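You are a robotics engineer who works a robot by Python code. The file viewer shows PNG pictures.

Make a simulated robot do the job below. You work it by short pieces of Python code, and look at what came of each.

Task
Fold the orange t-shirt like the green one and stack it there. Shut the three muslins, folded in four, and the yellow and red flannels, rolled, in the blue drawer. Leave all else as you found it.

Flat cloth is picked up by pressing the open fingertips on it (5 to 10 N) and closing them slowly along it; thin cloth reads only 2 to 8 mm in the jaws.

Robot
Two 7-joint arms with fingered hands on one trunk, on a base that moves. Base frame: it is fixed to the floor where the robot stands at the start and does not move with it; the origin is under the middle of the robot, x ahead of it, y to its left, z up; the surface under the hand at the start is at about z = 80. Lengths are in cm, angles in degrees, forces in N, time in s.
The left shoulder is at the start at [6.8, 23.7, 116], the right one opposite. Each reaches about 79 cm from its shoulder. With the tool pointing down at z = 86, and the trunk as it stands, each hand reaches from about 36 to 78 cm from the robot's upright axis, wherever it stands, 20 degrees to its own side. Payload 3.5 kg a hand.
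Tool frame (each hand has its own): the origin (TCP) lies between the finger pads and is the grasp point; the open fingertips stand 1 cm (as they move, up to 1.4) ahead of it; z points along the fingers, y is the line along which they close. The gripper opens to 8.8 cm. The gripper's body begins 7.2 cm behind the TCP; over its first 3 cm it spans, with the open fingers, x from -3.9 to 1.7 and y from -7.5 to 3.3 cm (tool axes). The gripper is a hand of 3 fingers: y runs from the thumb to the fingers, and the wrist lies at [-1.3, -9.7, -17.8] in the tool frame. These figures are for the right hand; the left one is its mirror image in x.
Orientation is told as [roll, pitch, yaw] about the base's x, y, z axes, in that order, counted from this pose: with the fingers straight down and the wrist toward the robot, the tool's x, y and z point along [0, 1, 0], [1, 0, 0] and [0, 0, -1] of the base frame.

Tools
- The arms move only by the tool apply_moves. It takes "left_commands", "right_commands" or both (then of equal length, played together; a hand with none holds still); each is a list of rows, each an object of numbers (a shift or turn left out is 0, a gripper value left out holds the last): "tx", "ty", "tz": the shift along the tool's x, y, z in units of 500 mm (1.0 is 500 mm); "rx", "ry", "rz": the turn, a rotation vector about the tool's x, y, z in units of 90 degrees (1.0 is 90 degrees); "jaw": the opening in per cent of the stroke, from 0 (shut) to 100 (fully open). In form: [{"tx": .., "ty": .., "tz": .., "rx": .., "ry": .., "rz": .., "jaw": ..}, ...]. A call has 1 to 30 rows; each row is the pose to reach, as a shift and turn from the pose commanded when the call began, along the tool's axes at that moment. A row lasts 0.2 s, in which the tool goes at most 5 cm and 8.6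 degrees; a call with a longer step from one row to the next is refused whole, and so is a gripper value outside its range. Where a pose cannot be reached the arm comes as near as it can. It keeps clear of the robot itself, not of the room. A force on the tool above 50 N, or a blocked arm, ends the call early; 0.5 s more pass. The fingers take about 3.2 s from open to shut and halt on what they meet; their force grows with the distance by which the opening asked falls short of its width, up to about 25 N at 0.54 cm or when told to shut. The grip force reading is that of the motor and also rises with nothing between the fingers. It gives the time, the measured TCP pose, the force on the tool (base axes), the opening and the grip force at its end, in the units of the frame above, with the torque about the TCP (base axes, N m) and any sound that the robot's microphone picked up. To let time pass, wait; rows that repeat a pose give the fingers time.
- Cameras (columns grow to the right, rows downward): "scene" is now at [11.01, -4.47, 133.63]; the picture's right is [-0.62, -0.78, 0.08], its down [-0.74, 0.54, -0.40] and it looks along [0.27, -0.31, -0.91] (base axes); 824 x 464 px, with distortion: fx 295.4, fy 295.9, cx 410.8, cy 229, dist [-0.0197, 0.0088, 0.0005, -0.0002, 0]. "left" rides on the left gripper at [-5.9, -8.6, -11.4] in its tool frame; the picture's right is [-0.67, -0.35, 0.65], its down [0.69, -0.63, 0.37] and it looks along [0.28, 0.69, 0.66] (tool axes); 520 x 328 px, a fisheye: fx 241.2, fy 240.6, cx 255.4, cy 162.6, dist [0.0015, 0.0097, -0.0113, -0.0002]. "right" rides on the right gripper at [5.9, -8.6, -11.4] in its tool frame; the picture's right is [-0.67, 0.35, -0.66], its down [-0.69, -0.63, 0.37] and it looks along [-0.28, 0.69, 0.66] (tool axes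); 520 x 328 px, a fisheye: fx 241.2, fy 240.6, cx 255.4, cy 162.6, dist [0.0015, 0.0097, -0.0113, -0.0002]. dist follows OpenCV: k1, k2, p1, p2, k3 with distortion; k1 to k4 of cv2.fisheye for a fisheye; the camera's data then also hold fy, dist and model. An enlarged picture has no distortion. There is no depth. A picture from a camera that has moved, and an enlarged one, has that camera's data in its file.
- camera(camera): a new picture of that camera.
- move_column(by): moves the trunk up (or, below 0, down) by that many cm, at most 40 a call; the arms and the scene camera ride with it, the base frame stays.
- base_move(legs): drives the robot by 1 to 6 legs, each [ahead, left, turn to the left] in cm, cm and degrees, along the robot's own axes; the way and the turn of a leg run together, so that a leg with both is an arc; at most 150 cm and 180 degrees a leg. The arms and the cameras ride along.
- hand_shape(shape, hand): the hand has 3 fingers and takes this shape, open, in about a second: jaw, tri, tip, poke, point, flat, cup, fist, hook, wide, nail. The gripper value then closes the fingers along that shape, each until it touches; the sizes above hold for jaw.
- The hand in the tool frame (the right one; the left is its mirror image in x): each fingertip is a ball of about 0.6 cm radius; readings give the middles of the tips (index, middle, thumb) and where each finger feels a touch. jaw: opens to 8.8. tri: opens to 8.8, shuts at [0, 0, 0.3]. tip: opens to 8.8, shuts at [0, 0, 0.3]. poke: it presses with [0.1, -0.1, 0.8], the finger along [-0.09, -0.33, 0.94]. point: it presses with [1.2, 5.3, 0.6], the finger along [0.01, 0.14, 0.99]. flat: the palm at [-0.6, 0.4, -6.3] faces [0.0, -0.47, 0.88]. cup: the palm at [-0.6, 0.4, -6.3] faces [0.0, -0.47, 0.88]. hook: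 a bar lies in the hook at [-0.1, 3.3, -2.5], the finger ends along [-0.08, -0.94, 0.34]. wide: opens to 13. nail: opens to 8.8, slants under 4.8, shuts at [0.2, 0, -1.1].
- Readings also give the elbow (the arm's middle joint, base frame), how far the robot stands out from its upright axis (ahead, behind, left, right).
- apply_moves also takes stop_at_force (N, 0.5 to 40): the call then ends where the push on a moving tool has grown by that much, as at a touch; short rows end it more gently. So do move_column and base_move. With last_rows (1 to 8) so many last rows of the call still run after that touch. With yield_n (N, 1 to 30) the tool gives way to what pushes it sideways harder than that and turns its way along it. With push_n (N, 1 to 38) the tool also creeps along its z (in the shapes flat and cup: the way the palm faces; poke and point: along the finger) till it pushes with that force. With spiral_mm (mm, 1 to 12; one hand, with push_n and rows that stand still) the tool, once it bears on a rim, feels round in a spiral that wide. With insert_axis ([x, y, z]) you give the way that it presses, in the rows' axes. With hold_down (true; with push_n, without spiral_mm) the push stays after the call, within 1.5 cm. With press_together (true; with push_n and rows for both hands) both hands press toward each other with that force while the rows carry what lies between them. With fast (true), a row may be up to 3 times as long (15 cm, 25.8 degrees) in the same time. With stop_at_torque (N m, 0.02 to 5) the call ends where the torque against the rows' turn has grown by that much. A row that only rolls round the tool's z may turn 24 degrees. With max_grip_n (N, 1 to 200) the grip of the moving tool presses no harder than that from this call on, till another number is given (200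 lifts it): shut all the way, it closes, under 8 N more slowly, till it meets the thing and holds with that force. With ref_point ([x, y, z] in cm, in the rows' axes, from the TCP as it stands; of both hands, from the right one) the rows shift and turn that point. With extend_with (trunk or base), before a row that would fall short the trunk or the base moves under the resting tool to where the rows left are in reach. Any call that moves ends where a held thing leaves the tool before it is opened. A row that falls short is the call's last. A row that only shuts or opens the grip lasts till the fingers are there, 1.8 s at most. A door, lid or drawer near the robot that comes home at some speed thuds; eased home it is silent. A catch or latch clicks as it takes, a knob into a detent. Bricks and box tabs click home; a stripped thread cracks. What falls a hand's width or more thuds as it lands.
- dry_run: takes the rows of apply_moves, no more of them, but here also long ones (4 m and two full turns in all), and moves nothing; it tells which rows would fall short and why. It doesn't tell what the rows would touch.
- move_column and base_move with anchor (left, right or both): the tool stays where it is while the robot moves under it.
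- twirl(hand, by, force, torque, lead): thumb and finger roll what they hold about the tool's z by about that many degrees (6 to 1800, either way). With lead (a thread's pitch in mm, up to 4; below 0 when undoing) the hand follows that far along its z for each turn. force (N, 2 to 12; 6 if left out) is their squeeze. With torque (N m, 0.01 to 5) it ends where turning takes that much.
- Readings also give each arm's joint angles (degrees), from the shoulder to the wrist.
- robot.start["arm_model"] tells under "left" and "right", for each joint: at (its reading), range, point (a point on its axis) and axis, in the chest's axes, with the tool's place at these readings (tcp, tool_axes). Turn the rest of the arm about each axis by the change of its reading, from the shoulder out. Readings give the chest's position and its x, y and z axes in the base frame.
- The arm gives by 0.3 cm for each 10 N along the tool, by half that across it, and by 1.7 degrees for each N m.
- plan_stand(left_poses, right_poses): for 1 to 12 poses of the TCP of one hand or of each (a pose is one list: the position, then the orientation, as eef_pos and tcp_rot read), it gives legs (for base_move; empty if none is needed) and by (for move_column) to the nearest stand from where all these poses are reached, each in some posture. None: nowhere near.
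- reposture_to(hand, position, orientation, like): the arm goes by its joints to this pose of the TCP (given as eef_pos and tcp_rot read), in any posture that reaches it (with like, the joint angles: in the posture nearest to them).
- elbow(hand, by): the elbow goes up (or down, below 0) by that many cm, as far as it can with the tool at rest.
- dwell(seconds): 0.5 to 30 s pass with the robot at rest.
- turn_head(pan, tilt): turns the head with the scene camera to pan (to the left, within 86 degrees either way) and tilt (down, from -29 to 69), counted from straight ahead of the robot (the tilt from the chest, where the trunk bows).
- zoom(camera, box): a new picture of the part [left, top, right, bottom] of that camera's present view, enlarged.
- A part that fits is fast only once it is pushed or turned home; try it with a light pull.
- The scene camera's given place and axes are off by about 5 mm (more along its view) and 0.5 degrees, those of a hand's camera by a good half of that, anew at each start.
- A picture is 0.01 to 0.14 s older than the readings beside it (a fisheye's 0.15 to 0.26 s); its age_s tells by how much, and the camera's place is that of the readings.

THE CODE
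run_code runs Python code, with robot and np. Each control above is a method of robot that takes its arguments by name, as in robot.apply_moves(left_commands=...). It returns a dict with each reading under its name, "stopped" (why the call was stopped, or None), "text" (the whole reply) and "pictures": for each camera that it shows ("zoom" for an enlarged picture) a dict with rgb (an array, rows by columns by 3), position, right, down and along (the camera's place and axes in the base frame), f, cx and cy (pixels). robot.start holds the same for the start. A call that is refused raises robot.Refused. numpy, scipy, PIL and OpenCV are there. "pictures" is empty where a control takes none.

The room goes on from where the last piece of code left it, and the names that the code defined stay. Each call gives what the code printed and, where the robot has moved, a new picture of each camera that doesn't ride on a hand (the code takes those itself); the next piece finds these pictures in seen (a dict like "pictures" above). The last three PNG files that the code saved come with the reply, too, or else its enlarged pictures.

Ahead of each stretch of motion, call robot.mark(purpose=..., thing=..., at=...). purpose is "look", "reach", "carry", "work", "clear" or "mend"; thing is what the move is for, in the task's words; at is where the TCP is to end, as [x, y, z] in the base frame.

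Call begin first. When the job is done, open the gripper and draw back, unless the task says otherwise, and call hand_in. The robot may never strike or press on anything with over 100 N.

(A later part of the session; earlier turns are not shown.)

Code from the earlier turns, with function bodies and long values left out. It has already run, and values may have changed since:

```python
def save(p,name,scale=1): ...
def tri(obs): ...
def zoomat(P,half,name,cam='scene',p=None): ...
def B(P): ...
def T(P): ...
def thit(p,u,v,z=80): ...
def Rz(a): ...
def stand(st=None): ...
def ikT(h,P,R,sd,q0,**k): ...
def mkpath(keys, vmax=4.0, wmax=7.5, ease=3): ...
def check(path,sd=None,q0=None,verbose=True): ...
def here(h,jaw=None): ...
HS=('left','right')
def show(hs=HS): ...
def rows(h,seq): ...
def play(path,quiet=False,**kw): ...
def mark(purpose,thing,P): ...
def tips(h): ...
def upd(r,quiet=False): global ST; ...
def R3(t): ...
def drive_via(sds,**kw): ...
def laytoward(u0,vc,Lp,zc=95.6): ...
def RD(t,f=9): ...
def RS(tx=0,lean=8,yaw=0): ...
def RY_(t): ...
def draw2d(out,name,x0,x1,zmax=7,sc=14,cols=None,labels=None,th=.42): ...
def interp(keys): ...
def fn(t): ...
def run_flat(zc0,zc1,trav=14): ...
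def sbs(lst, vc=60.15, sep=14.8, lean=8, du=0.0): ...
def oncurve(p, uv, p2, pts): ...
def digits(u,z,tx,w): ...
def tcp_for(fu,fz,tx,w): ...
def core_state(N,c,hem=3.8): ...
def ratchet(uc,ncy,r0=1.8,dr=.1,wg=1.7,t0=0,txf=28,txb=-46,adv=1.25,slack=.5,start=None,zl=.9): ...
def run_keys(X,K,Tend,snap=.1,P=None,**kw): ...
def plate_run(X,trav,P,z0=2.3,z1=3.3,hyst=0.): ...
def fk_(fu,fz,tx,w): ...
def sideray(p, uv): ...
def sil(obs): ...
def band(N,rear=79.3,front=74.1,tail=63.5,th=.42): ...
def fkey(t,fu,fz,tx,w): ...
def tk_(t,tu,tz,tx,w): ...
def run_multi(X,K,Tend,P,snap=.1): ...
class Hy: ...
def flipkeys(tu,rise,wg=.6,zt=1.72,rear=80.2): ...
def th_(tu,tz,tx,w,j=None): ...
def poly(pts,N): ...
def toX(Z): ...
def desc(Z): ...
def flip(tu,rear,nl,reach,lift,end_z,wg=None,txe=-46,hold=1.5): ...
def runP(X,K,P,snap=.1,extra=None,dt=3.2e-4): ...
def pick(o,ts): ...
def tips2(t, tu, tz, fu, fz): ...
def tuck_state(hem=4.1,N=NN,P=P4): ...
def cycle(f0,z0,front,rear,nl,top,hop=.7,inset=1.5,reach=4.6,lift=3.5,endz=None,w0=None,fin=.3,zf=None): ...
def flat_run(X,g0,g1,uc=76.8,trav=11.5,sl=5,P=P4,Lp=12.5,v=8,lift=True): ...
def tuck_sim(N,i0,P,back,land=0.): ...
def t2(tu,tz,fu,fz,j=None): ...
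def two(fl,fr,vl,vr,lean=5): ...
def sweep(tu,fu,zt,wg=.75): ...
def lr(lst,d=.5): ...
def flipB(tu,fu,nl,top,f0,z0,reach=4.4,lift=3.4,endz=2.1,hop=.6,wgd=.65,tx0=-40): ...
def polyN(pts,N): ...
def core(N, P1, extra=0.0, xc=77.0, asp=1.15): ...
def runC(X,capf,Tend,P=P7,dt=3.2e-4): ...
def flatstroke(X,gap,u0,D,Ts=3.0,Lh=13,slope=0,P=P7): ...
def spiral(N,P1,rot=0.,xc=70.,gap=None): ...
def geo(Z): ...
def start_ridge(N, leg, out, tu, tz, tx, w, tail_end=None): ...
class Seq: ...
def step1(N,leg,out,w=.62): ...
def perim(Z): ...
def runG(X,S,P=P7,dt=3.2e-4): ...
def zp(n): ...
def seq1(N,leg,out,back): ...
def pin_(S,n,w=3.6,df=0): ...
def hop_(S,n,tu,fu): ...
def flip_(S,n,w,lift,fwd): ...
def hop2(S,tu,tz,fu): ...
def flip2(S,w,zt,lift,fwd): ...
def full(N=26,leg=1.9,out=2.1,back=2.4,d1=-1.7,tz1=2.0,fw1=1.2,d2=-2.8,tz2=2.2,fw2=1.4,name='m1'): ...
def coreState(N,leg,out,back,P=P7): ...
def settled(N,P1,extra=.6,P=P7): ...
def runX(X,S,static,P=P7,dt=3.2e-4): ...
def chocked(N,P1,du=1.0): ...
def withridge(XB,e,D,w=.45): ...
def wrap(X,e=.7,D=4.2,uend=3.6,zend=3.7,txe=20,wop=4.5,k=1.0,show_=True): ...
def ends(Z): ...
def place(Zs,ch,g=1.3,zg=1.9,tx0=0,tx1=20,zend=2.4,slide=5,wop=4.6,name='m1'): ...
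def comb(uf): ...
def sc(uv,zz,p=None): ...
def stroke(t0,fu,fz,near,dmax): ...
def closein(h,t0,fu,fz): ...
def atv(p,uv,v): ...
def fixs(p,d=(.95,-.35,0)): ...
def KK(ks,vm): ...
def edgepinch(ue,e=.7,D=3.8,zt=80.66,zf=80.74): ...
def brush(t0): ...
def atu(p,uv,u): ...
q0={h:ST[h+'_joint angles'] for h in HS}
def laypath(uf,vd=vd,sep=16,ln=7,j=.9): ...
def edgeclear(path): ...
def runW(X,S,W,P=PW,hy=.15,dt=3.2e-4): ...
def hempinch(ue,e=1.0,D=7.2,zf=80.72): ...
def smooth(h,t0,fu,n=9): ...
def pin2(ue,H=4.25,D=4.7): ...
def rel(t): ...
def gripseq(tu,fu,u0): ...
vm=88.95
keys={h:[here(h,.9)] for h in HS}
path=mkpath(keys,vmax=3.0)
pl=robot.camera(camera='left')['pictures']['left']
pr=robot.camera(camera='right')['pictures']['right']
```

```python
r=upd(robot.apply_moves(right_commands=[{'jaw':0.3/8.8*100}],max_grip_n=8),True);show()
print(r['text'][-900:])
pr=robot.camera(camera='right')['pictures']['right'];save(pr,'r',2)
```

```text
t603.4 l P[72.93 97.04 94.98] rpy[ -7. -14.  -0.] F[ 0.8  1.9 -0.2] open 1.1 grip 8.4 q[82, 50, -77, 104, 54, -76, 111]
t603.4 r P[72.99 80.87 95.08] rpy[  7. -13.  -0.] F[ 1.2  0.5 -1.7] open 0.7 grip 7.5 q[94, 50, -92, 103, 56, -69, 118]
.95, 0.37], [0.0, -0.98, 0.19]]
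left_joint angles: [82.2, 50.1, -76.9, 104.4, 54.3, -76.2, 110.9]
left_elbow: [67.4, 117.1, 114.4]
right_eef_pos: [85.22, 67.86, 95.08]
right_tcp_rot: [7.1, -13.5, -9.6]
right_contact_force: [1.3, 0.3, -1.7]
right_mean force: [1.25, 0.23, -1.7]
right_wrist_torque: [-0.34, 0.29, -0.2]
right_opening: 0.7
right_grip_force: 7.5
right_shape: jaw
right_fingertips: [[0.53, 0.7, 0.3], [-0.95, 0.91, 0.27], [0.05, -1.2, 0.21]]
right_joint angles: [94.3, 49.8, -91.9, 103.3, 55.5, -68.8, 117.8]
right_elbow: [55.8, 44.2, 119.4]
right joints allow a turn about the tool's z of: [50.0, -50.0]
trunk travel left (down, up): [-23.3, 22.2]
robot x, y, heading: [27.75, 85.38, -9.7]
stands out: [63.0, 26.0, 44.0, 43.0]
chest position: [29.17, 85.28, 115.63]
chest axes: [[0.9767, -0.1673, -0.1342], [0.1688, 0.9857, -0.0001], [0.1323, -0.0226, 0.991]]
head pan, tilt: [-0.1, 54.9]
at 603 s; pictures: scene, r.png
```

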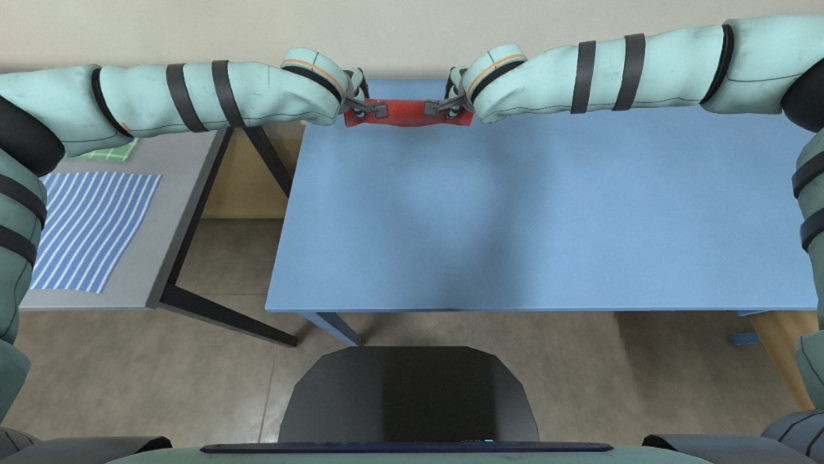

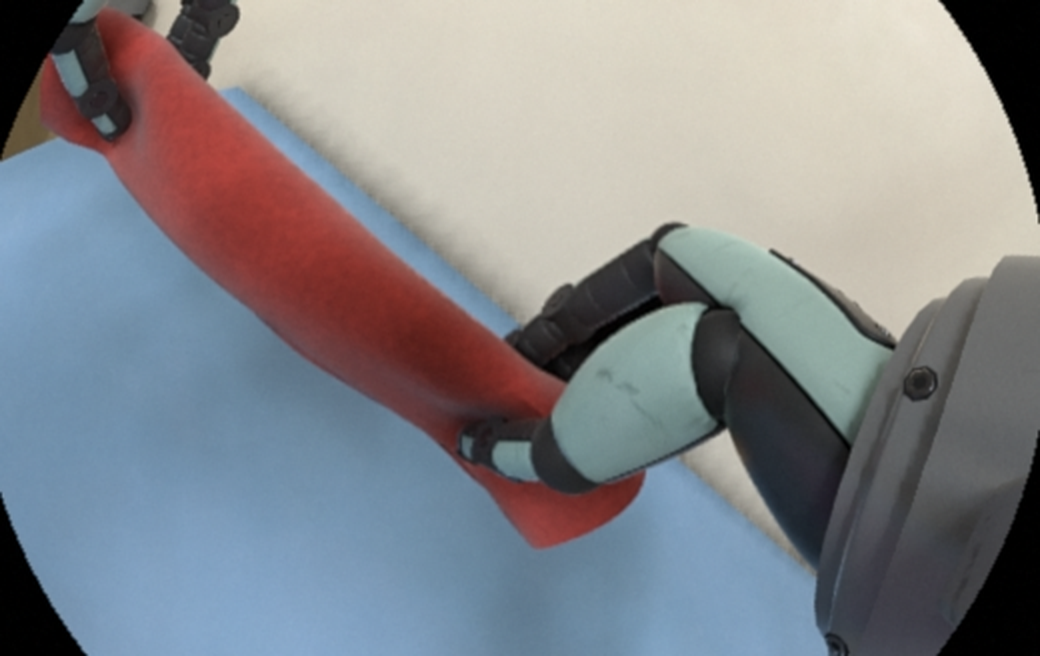

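```python
drive_via([(-16,36,0),(-21.8,10,0),(-21.5,-20.3,0)]);show()
pl=robot.camera(camera='left')['pictures']['left'];pr=robot.camera(camera='right')['pictures']['right']
save(pl,'l',2);save(pr,'r',2)
z=zoomat(B([33,-19.5,64]),130,'z')
```

```text
stand [-20.08 -19.92   0.  ] [63.0, 26.0, 44.0, 43.0]
t610.4 l P[ 39.24 -11.31  94.98] rpy[ -7. -14.   0.] F[ 0.5 -0.7 -0.8] open 1.1 grip 7.7 q[82, 50, -77, 104, 54, -76, 111]
t610.4 r P[ 39.48 -27.47  95.06] rpy[  7. -13.   0.] F[-0.  -0.3 -2. ] open 0.7 grip 8.3 q[94, 50, -92, 103, 56, -69, 118]
at 610 s; pictures: scene, l.png, r.png, z.png
```

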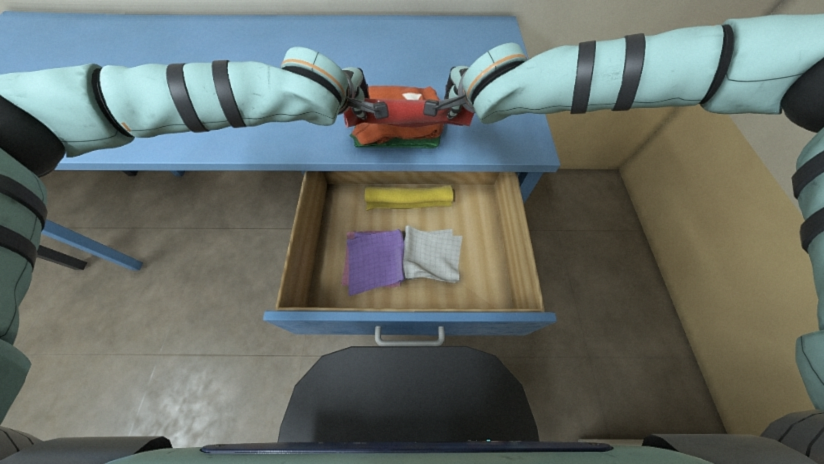

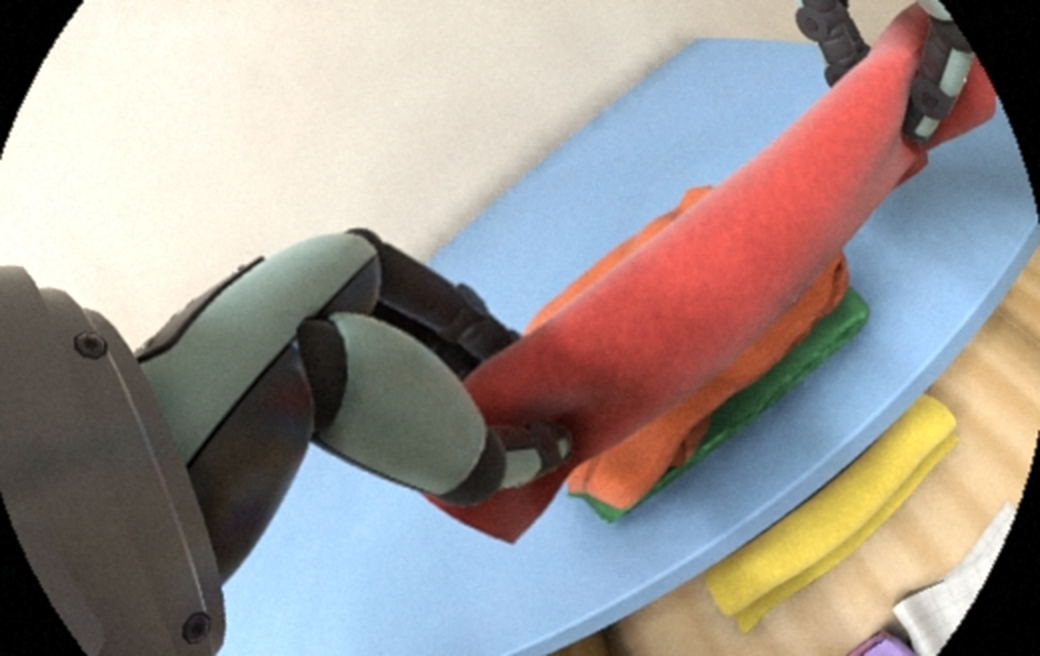

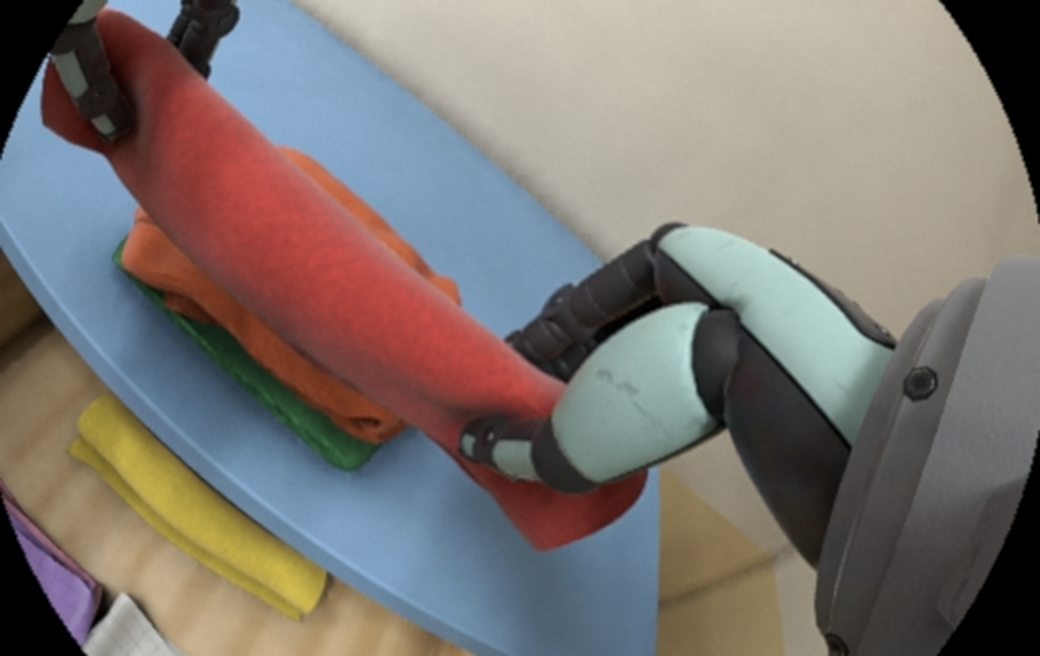

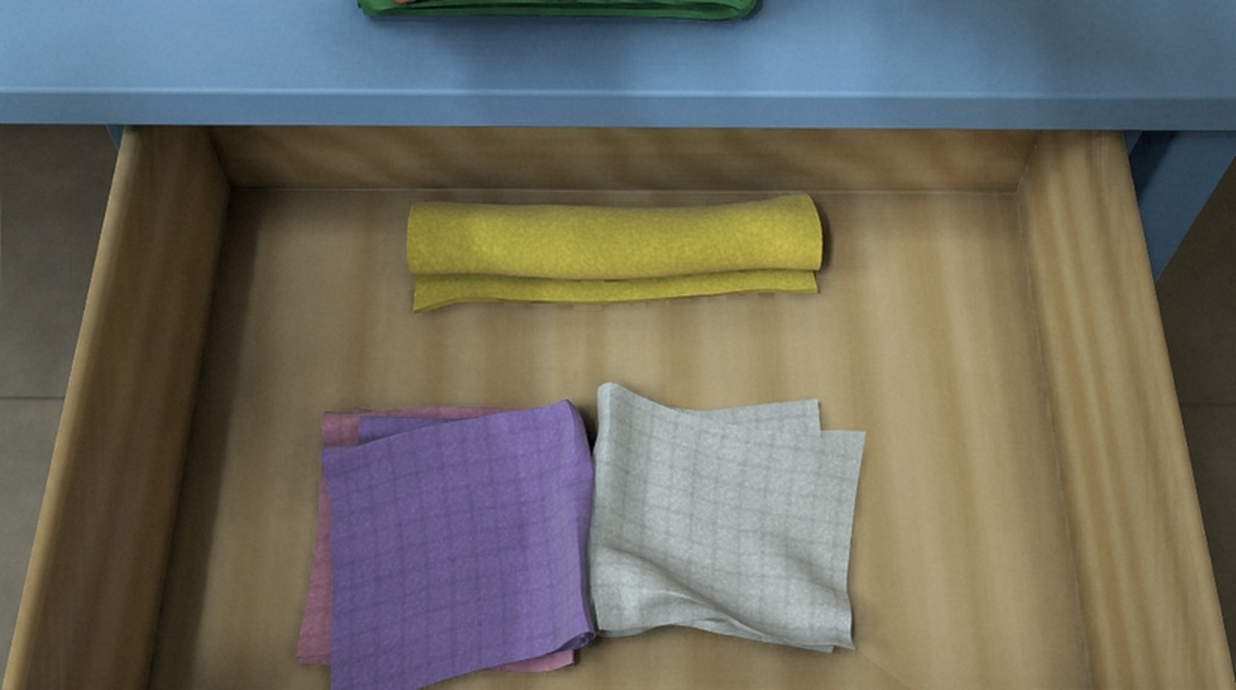

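```python
zd=z
z=zoomat(B([39.3,-19.5,93]),85,'z');zf=fixs(z)
zl=zoomat(B([40,-29,91]),60,'zl',cam='left',p=pl);zr=zoomat(B([40,-9,91]),60,'zr',cam='right',p=pr)
print(np.round(tips('left'),1),np.round(tips('right'),1))
```

```text
[[ 40.3 -11.9  95. ]
 [ 40.3 -10.3  94.7]
 [ 38.3 -11.3  94.6]] [[ 40.2 -26.9  95. ]
 [ 40.5 -28.4  94.9]
 [ 38.4 -27.4  94.6]]
at 610 s; pictures: z.png, zl.png, zr.png
```

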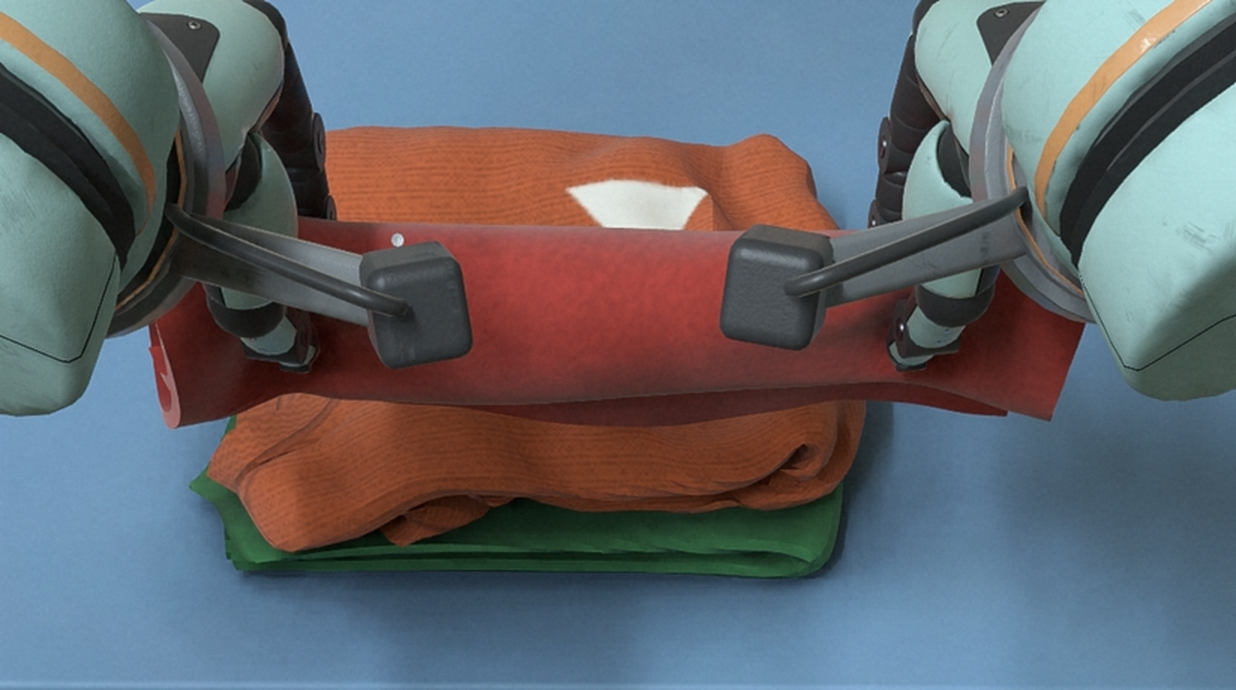

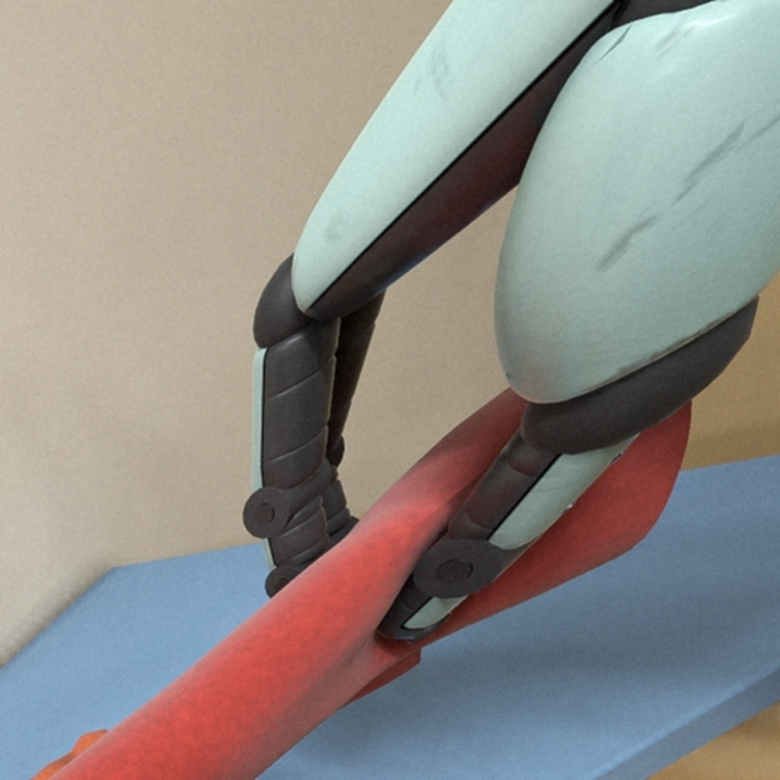

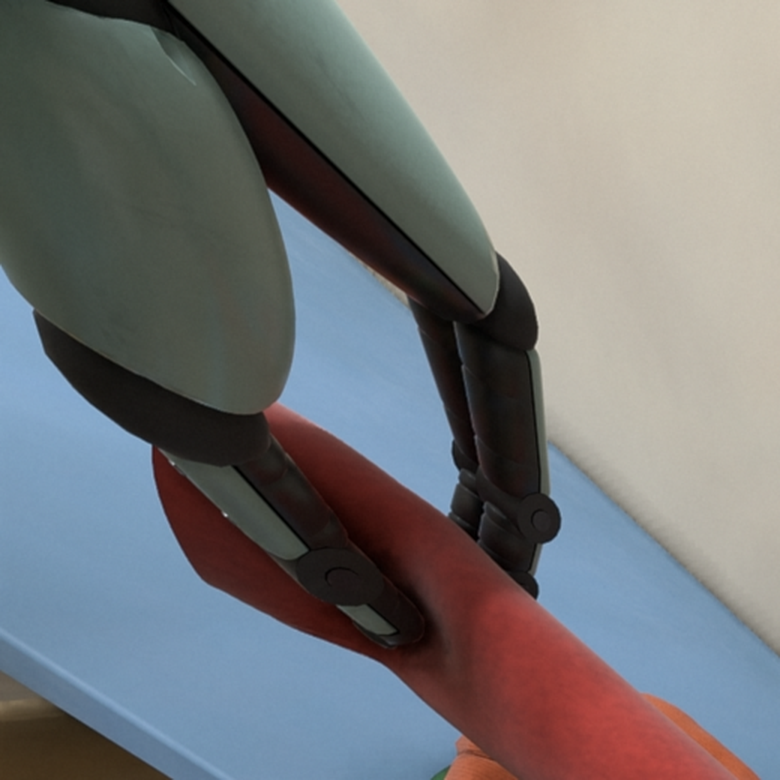

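```python
print('tail R corner',np.round(T(tri([(zl,421/1.5,660/1.5),(zf,1006/1.5,415/1.5)])),1))
print('roll R bottom corner',np.round(T(tri([(zl,632/1.5,550/1.5),(zf,1051/1.5,420/1.5),(pr,540/2,548/2)])),1))
print('roll L bottom corner',np.round(T(tri([(zr,207/1.5,582/1.5),(zf,172/1.5,428/1.5),(pl,512/2,543/2)])),1))
for uu in (40,41,42): print(uu,[atu(zf,np.array(a)/1.5,uu).tolist() for a in [(480,406),(640,426),(820,402),(1006,415)]])
zdf=fixs(zd)
for nm,a,b,zz in [('ytail',415,310,61.2),('ytail',600,302,61.2),('ytail',818,291,61.2),('ynear',600,280,62.2),('pink',325,412,61.8),('purple',570,400,63),('white',608,383,62.5),('white',818,400,61.5),('white',865,432,62),('back',620,189,61),('edge',620,93,80),('edgeU',620,128,77.3)]:
    print(nm,np.round(thit(zdf,a/1.5,b/1.5,zz),1))
```

```text
tail R corner [ 40.4 -30.8  90.3]
roll R bottom corner [ 36.8 -31.2  93.7]
roll L bottom corner [37.  -8.1 93.1]
40 [[40.0, -16.0, 91.1], [40.0, -20.5, 90.4], [40.0, -25.5, 91.3], [40.0, -30.8, 90.8]]
41 [[41.0, -15.9, 90.2], [41.0, -20.5, 89.5], [41.0, -25.6, 90.4], [41.0, -31.0, 89.9]]
42 [[42.0, -15.8, 89.3], [42.0, -20.5, 88.5], [42.0, -25.7, 89.4], [42.0, -31.2, 89.0]]
ytail [38.  -7.4 61.2]
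ytail [ 38.6 -18.7  61.2]
ytail [ 39.4 -32.1  61.2]
ynear [ 39.6 -18.7  62.2]
pink [30.7 -2.8 61.8]
purple [ 30.9 -17.1  63. ]
white [ 32.3 -19.3  62.5]
white [ 31.7 -31.6  61.5]
white [ 29.4 -34.1  62. ]
back [ 47.2 -19.9  61. ]
edge [ 39.2 -20.   80. ]
edgeU [ 39.2 -20.   77.3]
at 610 s; pictures: none, as the robot has not moved
```

```python
vd=-19.5
def redpath(ks):
    keys={'left':[here('left',.9)],'right':[here('right',.3)]}
    for u,zz,tx in ks:
        keys['left'].append((np.array([u,vd+8.05,zz]),RS(tx,7)['left'],.9));keys['right'].append((np.array([u,vd-8.05,zz]),RS(tx,7)['right'],.3))
    return keys
for txe in (-4,-8,-12):
    ks=[(31.5,88.5,-12),(24.5,79,-6),(23.8,72.5,-3),(25.3,68.6,-3),(28,66.7,-3),(31,65.9,txe*.6-1),(33.6,65.0,txe),(35.4,63.5,txe)]
    path=mkpath(redpath(ks),vmax=3.2,ease=3);check(path);print(txe,edgeclear(path),[edgeclear({h:path[h][i:i+1] for h in path}) for i in range(len(path['left']))])
```

```text
N 16 err {'left': (np.float64(0.01), 13), 'right': (np.float64(0.01), 13)} gap 2.6 5 low 72.6 jump 9 {'left': [62.0, 25.0, -95.0, 62.0, 24.0, -44.0, 116.0], 'right': [68.0, 23.0, -107.0, 62.0, 25.0, -42.0, 128.0]}
-4 2.0 [np.float64(14.9), np.float64(13.7), np.float64(11.9), np.float64(10.5), np.float64(9.8), np.float64(10.1), np.float64(10.7), np.float64(10.8), np.float64(10.6), np.float64(10.7), np.float64(10.0), np.float64(8.1), np.float64(5.6), np.float64(3.2), np.float64(2.1), np.float64(2.0)]
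N 16 err {'left': (np.float64(0.01), 13), 'right': (np.float64(0.01), 13)} gap 2.6 5 low 71.9 jump 9 {'left': [60.0, 25.0, -94.0, 63.0, 16.0, -46.0, 122.0], 'right': [66.0, 23.0, -106.0, 63.0, 18.0, -46.0, 133.0]}
-8 2.6 [np.float64(14.9), np.float64(13.7), np.float64(11.9), np.float64(10.5), np.float64(9.8), np.float64(10.1), np.float64(10.7), np.float64(10.8), np.float64(10.6), np.float64(10.7), np.float64(10.0), np.float64(8.1), np.float64(5.8), np.float64(3.8), np.float64(2.7), np.float64(2.6)]
N 16 err {'left': (np.float64(0.01), 13), 'right': (np.float64(0.01), 13)} gap 2.6 5 low 71.2 jump 9 {'left': [58.0, 25.0, -93.0, 64.0, 8.0, -48.0, 127.0], 'right': [64.0, 23.0, -105.0, 63.0, 12.0, -50.0, 139.0]}
-12 3.2 [np.float64(14.9), np.float64(13.7), np.float64(11.9), np.float64(10.5), np.float64(9.8), np.float64(10.1), np.float64(10.7), np.float64(10.8), np.float64(10.6), np.float64(10.7), np.float64(10.0), np.float64(8.1), np.float64(6.0), np.float64(4.3), np.float64(3.3), np.float64(3.2)]
at 610 s; pictures: none, as the robot has not moved
```

```python
txe=-6
ks=[(31.5,88.5,-12),(24.8,79,-6),(24.0,72.5,-3),(25.4,68.7,-3),(28,66.7,-3),(31,65.9,-4.5),(33.6,65.0,txe),(35.4,63.5,txe)]
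fine=mkpath(redpath(ks),vmax=0.1,wmax=100,ease=1)
Pc=np.array([(a[0]+b[0])/2 for a,b in zip(fine['left'],fine['right'])]);S=np.r_[0.1,0.1+np.cumsum(np.linalg.norm(np.diff(Pc,axis=0),axis=1))];print(S[-1])
steps=np.array([1.3,2.7,4,4.4,4.4,4.2,3.8,3.3,2.8,2.3,2,1.8,1.7,1.6,1.5,1.4,1.2,.9,.5]);steps*=S[-1]/steps.sum();print(np.round(steps,1))
idx=[int(np.argmin(abs(S-s))) for s in np.cumsum(steps)]
path={h:[fine[h][i] for i in idx] for h in HS};check(path);print(edgeclear(path))
mark('carry','red flannel',[35.4,-19.5,63.5])
play(path)
pl=robot.camera(camera='left')['pictures']['left'];pr=robot.camera(camera='right')['pictures']['right']
save(pl,'l',2);save(pr,'r',2)
z=zoomat(B([35,-19.5,63]),85,'z')
```

```text
44.21033322766553
[1.3 2.6 3.9 4.2 4.2 4.1 3.7 3.2 2.7 2.2 1.9 1.7 1.6 1.5 1.4 1.4 1.2 0.9
 0.5]
N 19 err {'left': (np.float64(0.0), 6), 'right': (np.float64(0.0), 2)} gap 2.6 4 low 72.3 jump 6 {'left': [61.0, 25.0, -94.0, 63.0, 20.0, -45.0, 119.0], 'right': [67.0, 23.0, -106.0, 62.0, 22.0, -44.0, 131.0]}
2.3
t615.1 l P[ 35.48 -11.42  63.49] rpy[-7. -6. -0.] F[ 1.4 -0.5 -1.4] open 1.1 grip 8.6 q[60, 25, -94, 63, 20, -45, 118]
t615.1 r P[ 35.42 -27.44  63.56] rpy[ 7. -6. -0.] F[ 0.5 -0.2  0.5] open 0.68 grip 8.7 q[67, 23, -105, 63, 22, -45, 130]
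at 615 s; pictures: scene, l.png, r.png, z.png
```

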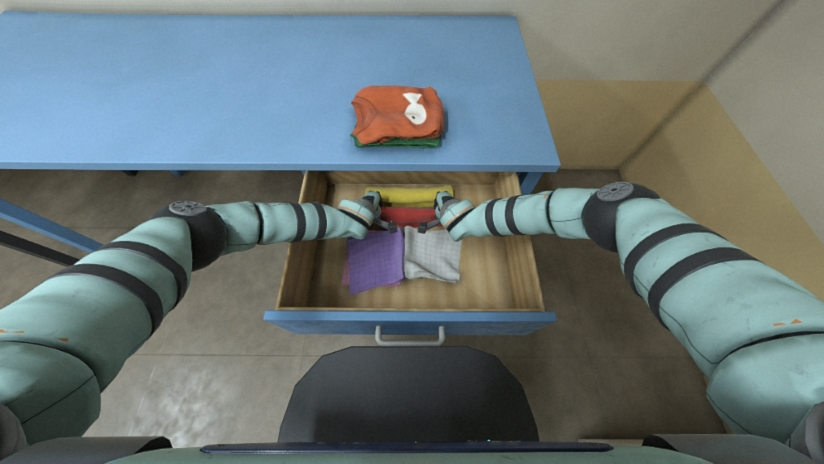

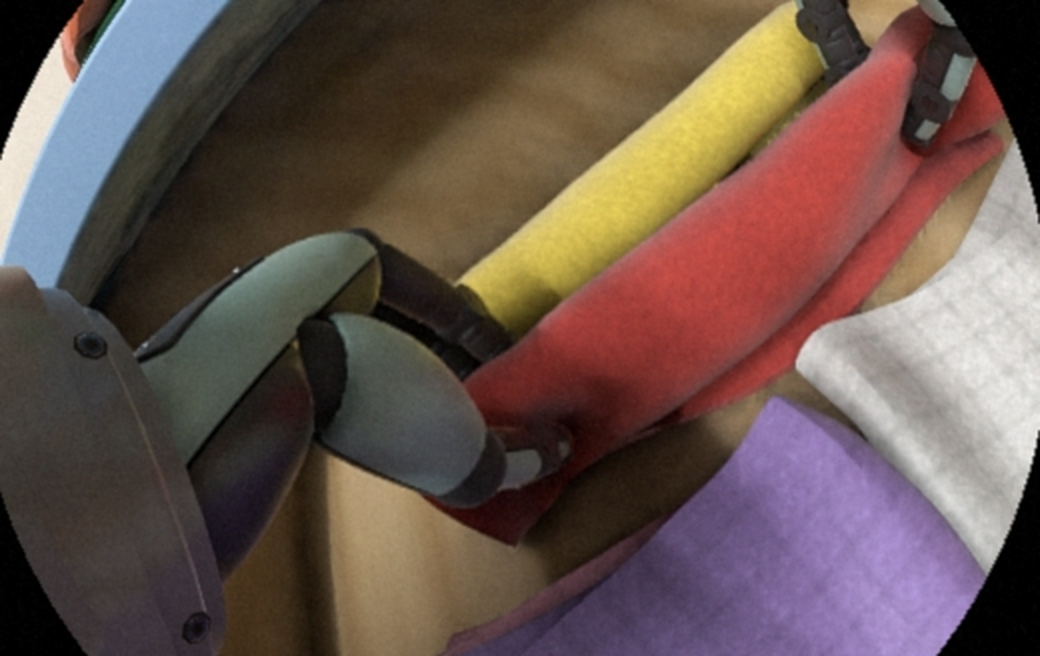

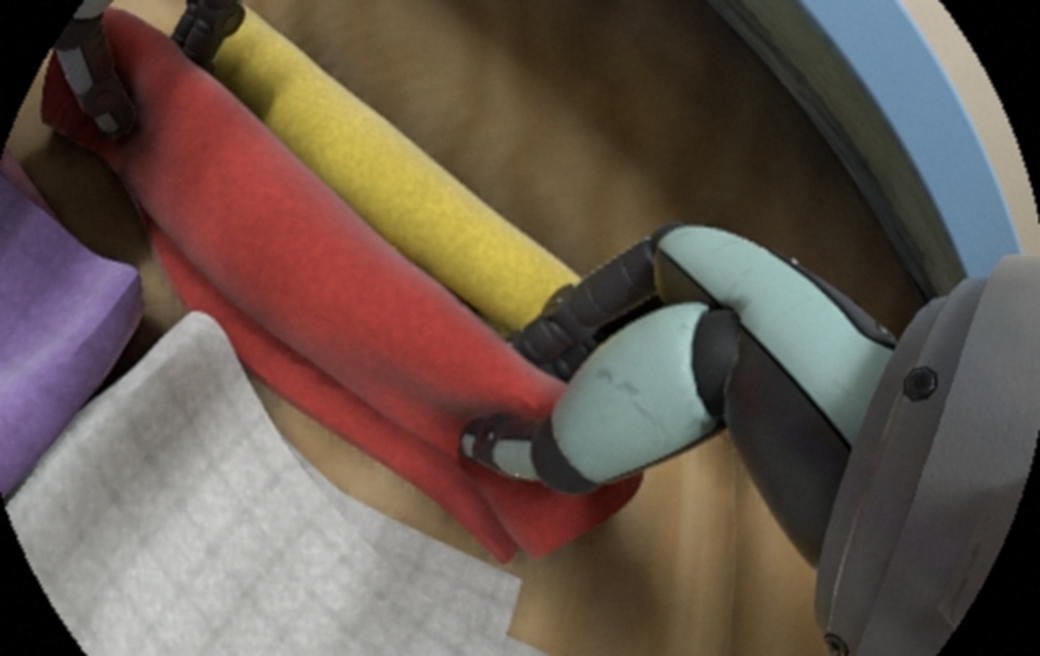

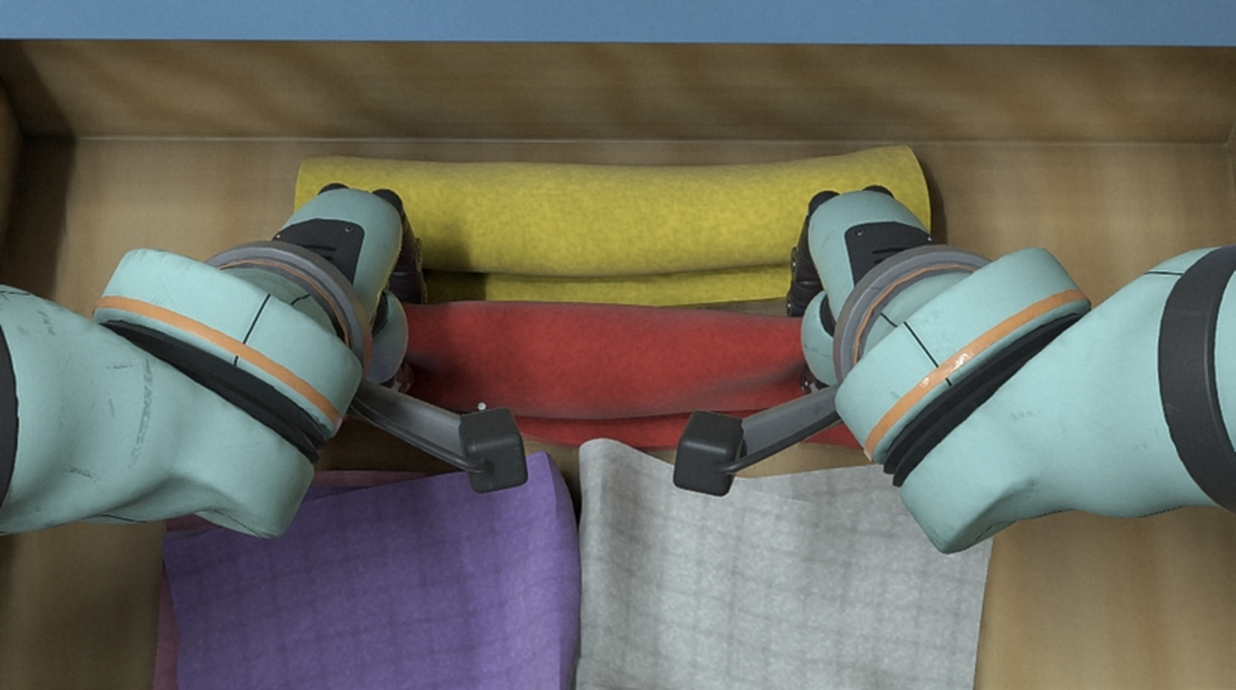

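```python
zp=zoomat(B([5,-19.5,72]),170,'zp');zpf=fixs(zp)
for tx in (-40,-50,-60):
  for yw in (0,15,30):
    out=[]
    for sep in (16,20,24):
        R=RS(0,0)
        ok=[]
        for uu in (2,20,38):
            Rr=Rz(yw)@RS(tx,0)['right']
            q,e=ikT('right',np.array([uu,-19.9-sep,72]),Rr,stand(),np.array([0,20,-60,100,0,-20,100.]))
            ok.append(round(e,1))
            if uu==2: q0=np.round(q).astype(int).tolist()
        out.append((sep,ok,q0))
    print(tx,yw,out)
```

```text
-40 0 [(16, [np.float64(0.0), np.float64(0.0), np.float64(0.0)], [-38, 23, -40, 114, -102, -44, 128]), (20, [np.float64(0.0), np.float64(0.0), np.float64(0.0)], [-40, 27, -34, 115, -104, -41, 134]), (24, [np.float64(0.0), np.float64(0.0), np.float64(0.0)], [-42, 30, -29, 115, -108, -38, 141])]
-40 15 [(16, [np.float64(0.0), np.float64(0.0), np.float64(0.0)], [-35, 34, -39, 115, -110, -34, 135]), (20, [np.float64(0.0), np.float64(0.0), np.float64(0.0)], [-49, -2, -3, 114, -69, 36, 45]), (24, [np.float64(0.0), np.float64(0.0), np.float64(0.0)], [-47, 2, 2, 113, -68, 38, 47])]
-40 30 [(16, [np.float64(0.0), np.float64(0.0), np.float64(0.0)], [-44, 12, -12, 114, -69, 33, 48]), (20, [np.float64(0.0), np.float64(0.0), np.float64(0.0)], [-43, 16, -7, 113, -64, 36, 47]), (24, [np.float64(0.0), np.float64(0.0), np.float64(0.0)], [-42, 21, -3, 111, -59, 40, 46])]
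-50 0 [(16, [np.float64(0.0), np.float64(0.0), np.float64(0.0)], [-36, 22, -40, 105, -117, -55, 148]), (20, [np.float64(0.0), np.float64(0.0), np.float64(0.0)], [-37, 26, -36, 106, -117, -54, 153]), (24, [np.float64(0.0), np.float64(0.0), np.float64(0.0)], [-38, 30, -32, 106, -117, -54, 158])]
-50 15 [(16, [np.float64(0.0), np.float64(0.0), np.float64(0.0)], [-48, -10, -3, 106, -64, 52, 23]), (20, [np.float64(0.0), np.float64(0.0), np.float64(0.0)], [-46, -6, 1, 106, -62, 53, 27]), (24, [np.float64(0.0), np.float64(0.0), np.float64(0.0)], [-44, -2, 6, 105, -60, 54, 30])]
-50 30 [(16, [np.float64(0.0), np.float64(0.0), np.float64(0.0)], [-42, 7, -8, 106, -60, 50, 29]), (20, [np.float64(0.0), np.float64(0.0), np.float64(0.0)], [-41, 12, -4, 104, -57, 53, 30]), (24, [np.float64(0.0), np.float64(0.0), np.float64(0.0)], [-40, 16, 0, 102, -54, 56, 30])]
-60 0 [(16, [np.float64(0.0), np.float64(0.0), np.float64(0.0)], [-47, -19, -2, 95, -50, 66, -3]), (20, [np.float64(0.0), np.float64(0.0), np.float64(0.0)], [-45, -19, 6, 96, -54, 67, 5]), (24, [np.float64(0.0), np.float64(0.0), np.float64(0.0)], [-42, -18, 13, 96, -57, 68, 12])]
-60 15 [(16, [np.float64(0.0), np.float64(0.0), np.float64(0.0)], [-44, -10, -1, 96, -59, 67, 10]), (20, [np.float64(0.0), np.float64(0.0), np.float64(0.0)], [-42, -6, 3, 96, -57, 68, 13]), (24, [np.float64(0.0), np.float64(0.0), np.float64(0.0)], [-40, -2, 7, 95, -54, 69, 16])]
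-60 30 [(16, [np.float64(0.0), np.float64(0.0), np.float64(0.0)], [-38, 6, -6, 96, -56, 66, 15]), (20, [np.float64(0.0), np.float64(0.0), np.float64(0.0)], [-37, 10, -3, 95, -53, 68, 16]), (24, [np.float64(0.0), np.float64(0.0), np.float64(0.0)], [-36, 14, 0, 93, -51, 71, 17])]
at 615 s; pictures: zp.png
```

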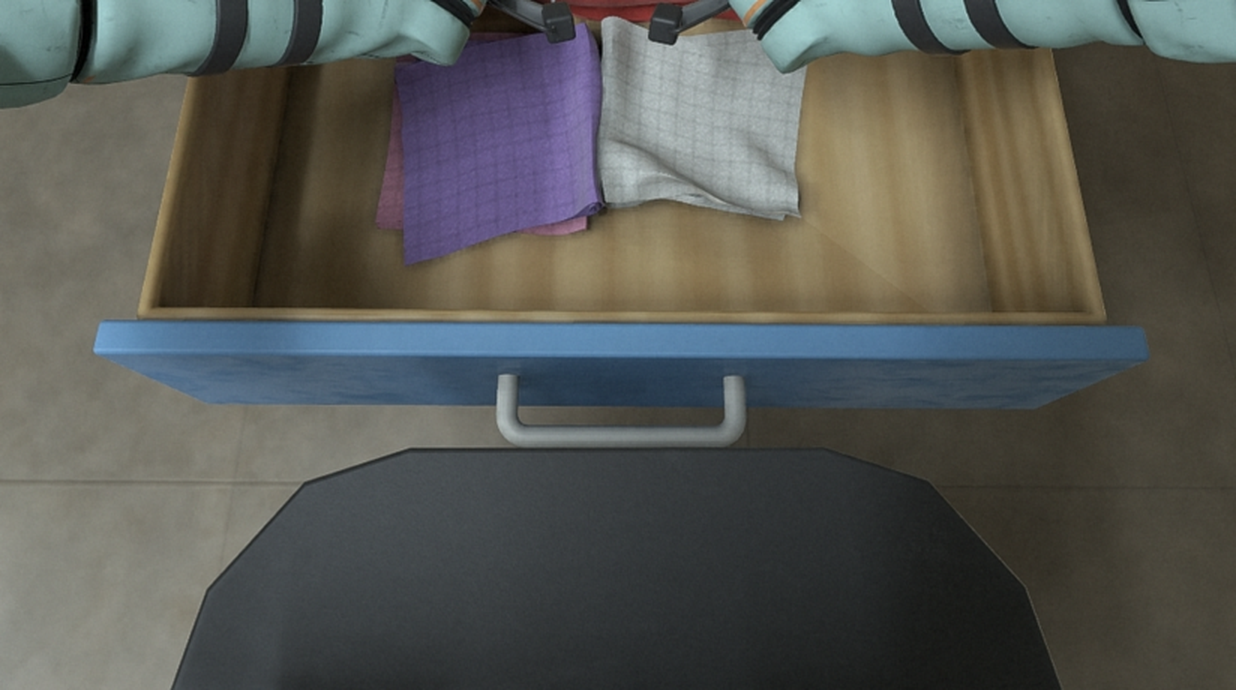

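```python
for nm,a,b,zz in [('topL',94,352,77),('topR',1148,360,77),('botL',205,403,59),('botR',1036,408,59),('barL',505,440,71),('barR',740,440,71)]: print(nm,np.round(thit(zpf,a/1.5,b/1.5,zz),1))
ks=[(35.4,63.5,-6,8.05,7,8),(35.45,63.5,-6,8.05,7,8),(35.5,63.5,-6.5,8.05,7,8),(35.55,63.5,-7,8.05,7,8),(35.6,63.5,-8,8.05,7,8),(35.6,63.7,-9.5,8.05,7,8),(35.55,64.3,-11.5,8.05,7,8),(35.4,65.3,-14,8.05,7,5.0),(34.9,66.7,-17,8.1,7,5.0),(33.6,68.3,-19,8.3,7,5.0),(31.4,70.3,-20,8.7,6.5,5.0),(28.7,73,-21,9.4,6,4.5),(26,76.2,-22,10.6,5,4.0),(23.6,79.4,-23.5,12.2,4,3.5),(21.6,82,-25,14,3,3),(20.2,83.5,-26,15.4,2,2.5),(19.6,84,-26.5,16,2,2)]
path=KK(ks,vd);check(path)
pp={h:[(P,R,min(5.2,1.1+.55*(i+1))) for i,(P,R,j) in enumerate(path[h])] for h in path}
print([float(edgeclear({h:pp[h][i:i+1] for h in pp})) for i in range(len(ks))])
```

```text
topL [ 4.4  7.5 77. ]
topR [  4.2 -47.6  77. ]
botL [ 4.4  8.  59. ]
botR [  4.2 -48.   59. ]
barL [  0.8 -13.6  71. ]
barR [  0.9 -26.7  71. ]
N 17 err {'left': (np.float64(0.02), 16), 'right': (np.float64(0.02), 16)} gap 2.6 3 low 71.9 jump 11 {'left': [43.0, 59.0, -81.0, 137.0, 10.0, -103.0, 131.0], 'right': [55.0, 58.0, -94.0, 137.0, 15.0, -110.0, 144.0]}
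[2.3, 2.2, 2.3, 2.3, 2.4, 2.5, 2.4, 2.4, 2.5, 2.5, 3.0, 5.6, 8.5, 11.4, 13.9, 15.7, 16.5]
at 615 s; pictures: none, as the robot has not moved
```

```python
ks=[(35.4,63.5,-6,8.05,7,8),(35.45,63.5,-6,8.05,7,8),(35.5,63.5,-6.5,8.05,7,8),(35.55,63.5,-7,8.05,7,8),(35.6,63.5,-8,8.05,7,8),(35.6,63.7,-9.5,8.05,7,8),(35.55,64.3,-11.5,8.05,7,8),(35.4,65.3,-14,8.05,7,5.0),(34.9,66.7,-17,8.1,7,5.0),(33.6,68.3,-19,8.3,7,5.0),(31.4,70.2,-20,8.8,6.5,4.5),(28.6,72.5,-21,9.8,6,4.0),(25.7,75,-22,11.4,5,3.5),(23,77.4,-23,13.4,4,3.0),(20.7,79.3,-24,15.4,3,2.5),(19,80.5,-25,17.1,2,2.0),(18.2,81,-25.5,18,2,1.5)]
path=KK(ks,vd);check(path)
r=robot.dry_run(left_commands=rows('left',path['left']),right_commands=rows('right',path['right']));print(r['text'][:600])
print([ (j['range']) for j in robot.start['arm_model']['right']['joints']] if 'joints' in robot.start['arm_model']['right'] else robot.start['arm_model']['right'].keys())
```

```text
N 17 err {'left': (np.float64(0.01), 3), 'right': (np.float64(0.02), 0)} gap 2.6 3 low 71.9 jump 11 {'left': [40.0, 61.0, -85.0, 135.0, 3.0, -98.0, 133.0], 'right': [52.0, 60.0, -99.0, 135.0, 8.0, -106.0, 146.0]}
every row is in reach
left fingertips at the last pose, as now bent (base frame): [[18.5, -5.2, 81.1], [18.8, -3.7, 81.0], [16.7, -4.4, 80.3]]
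right fingertips at the last pose, as now bent (base frame): [[12.7, -39.7, 81.0], [12.6, -41.1, 81.0], [10.9, -39.9, 80.2]]
dict_keys(['at', 'range', 'point', 'axis', 'slides', 'tcp', 'tool_axes'])
at 615 s; pictures: scene
```

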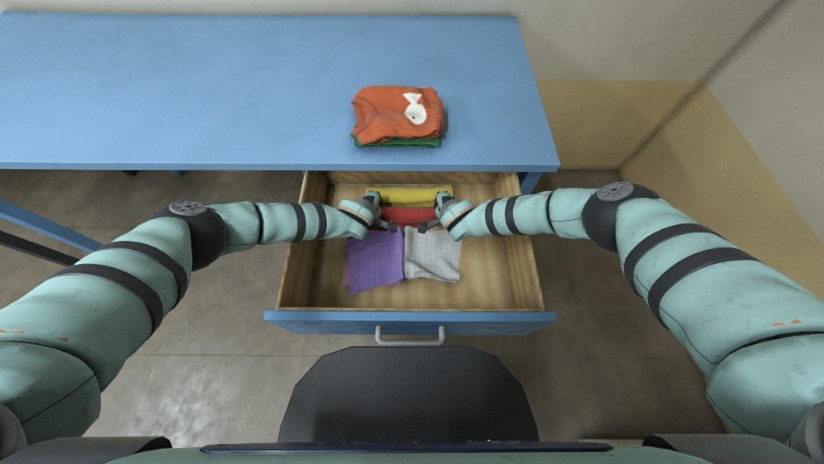

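```python
mark('clear','red flannel',[18.2,-19.5,81])
play(path)
z=zoomat(B([33,-19.5,63]),100,'z')
pl=robot.camera(camera='left')['pictures']['left'];pr=robot.camera(camera='right')['pictures']['right']
zl=zoomat(B([38,-12,63]),80,'zl',cam='left',p=pl);zr=zoomat(B([38,-27,63]),80,'zr',cam='right',p=pr)
```

```text
t619.2 l P[18.17 -1.6  80.89] rpy[ -2. -26.   0.] F[ 0.9 -0.8 -0.3] open 1.65 grip 3.9 q[40, 61, -85, 135, 2, -98, 134]
t619.2 r P[ 18.22 -37.59  80.99] rpy[  2. -25.  -0.] F[-0.4  0.  -1. ] open 1.62 grip 0.0 q[53, 60, -99, 136, 8, -106, 146]
at 619 s; pictures: scene, z.png, zl.png, zr.png
```

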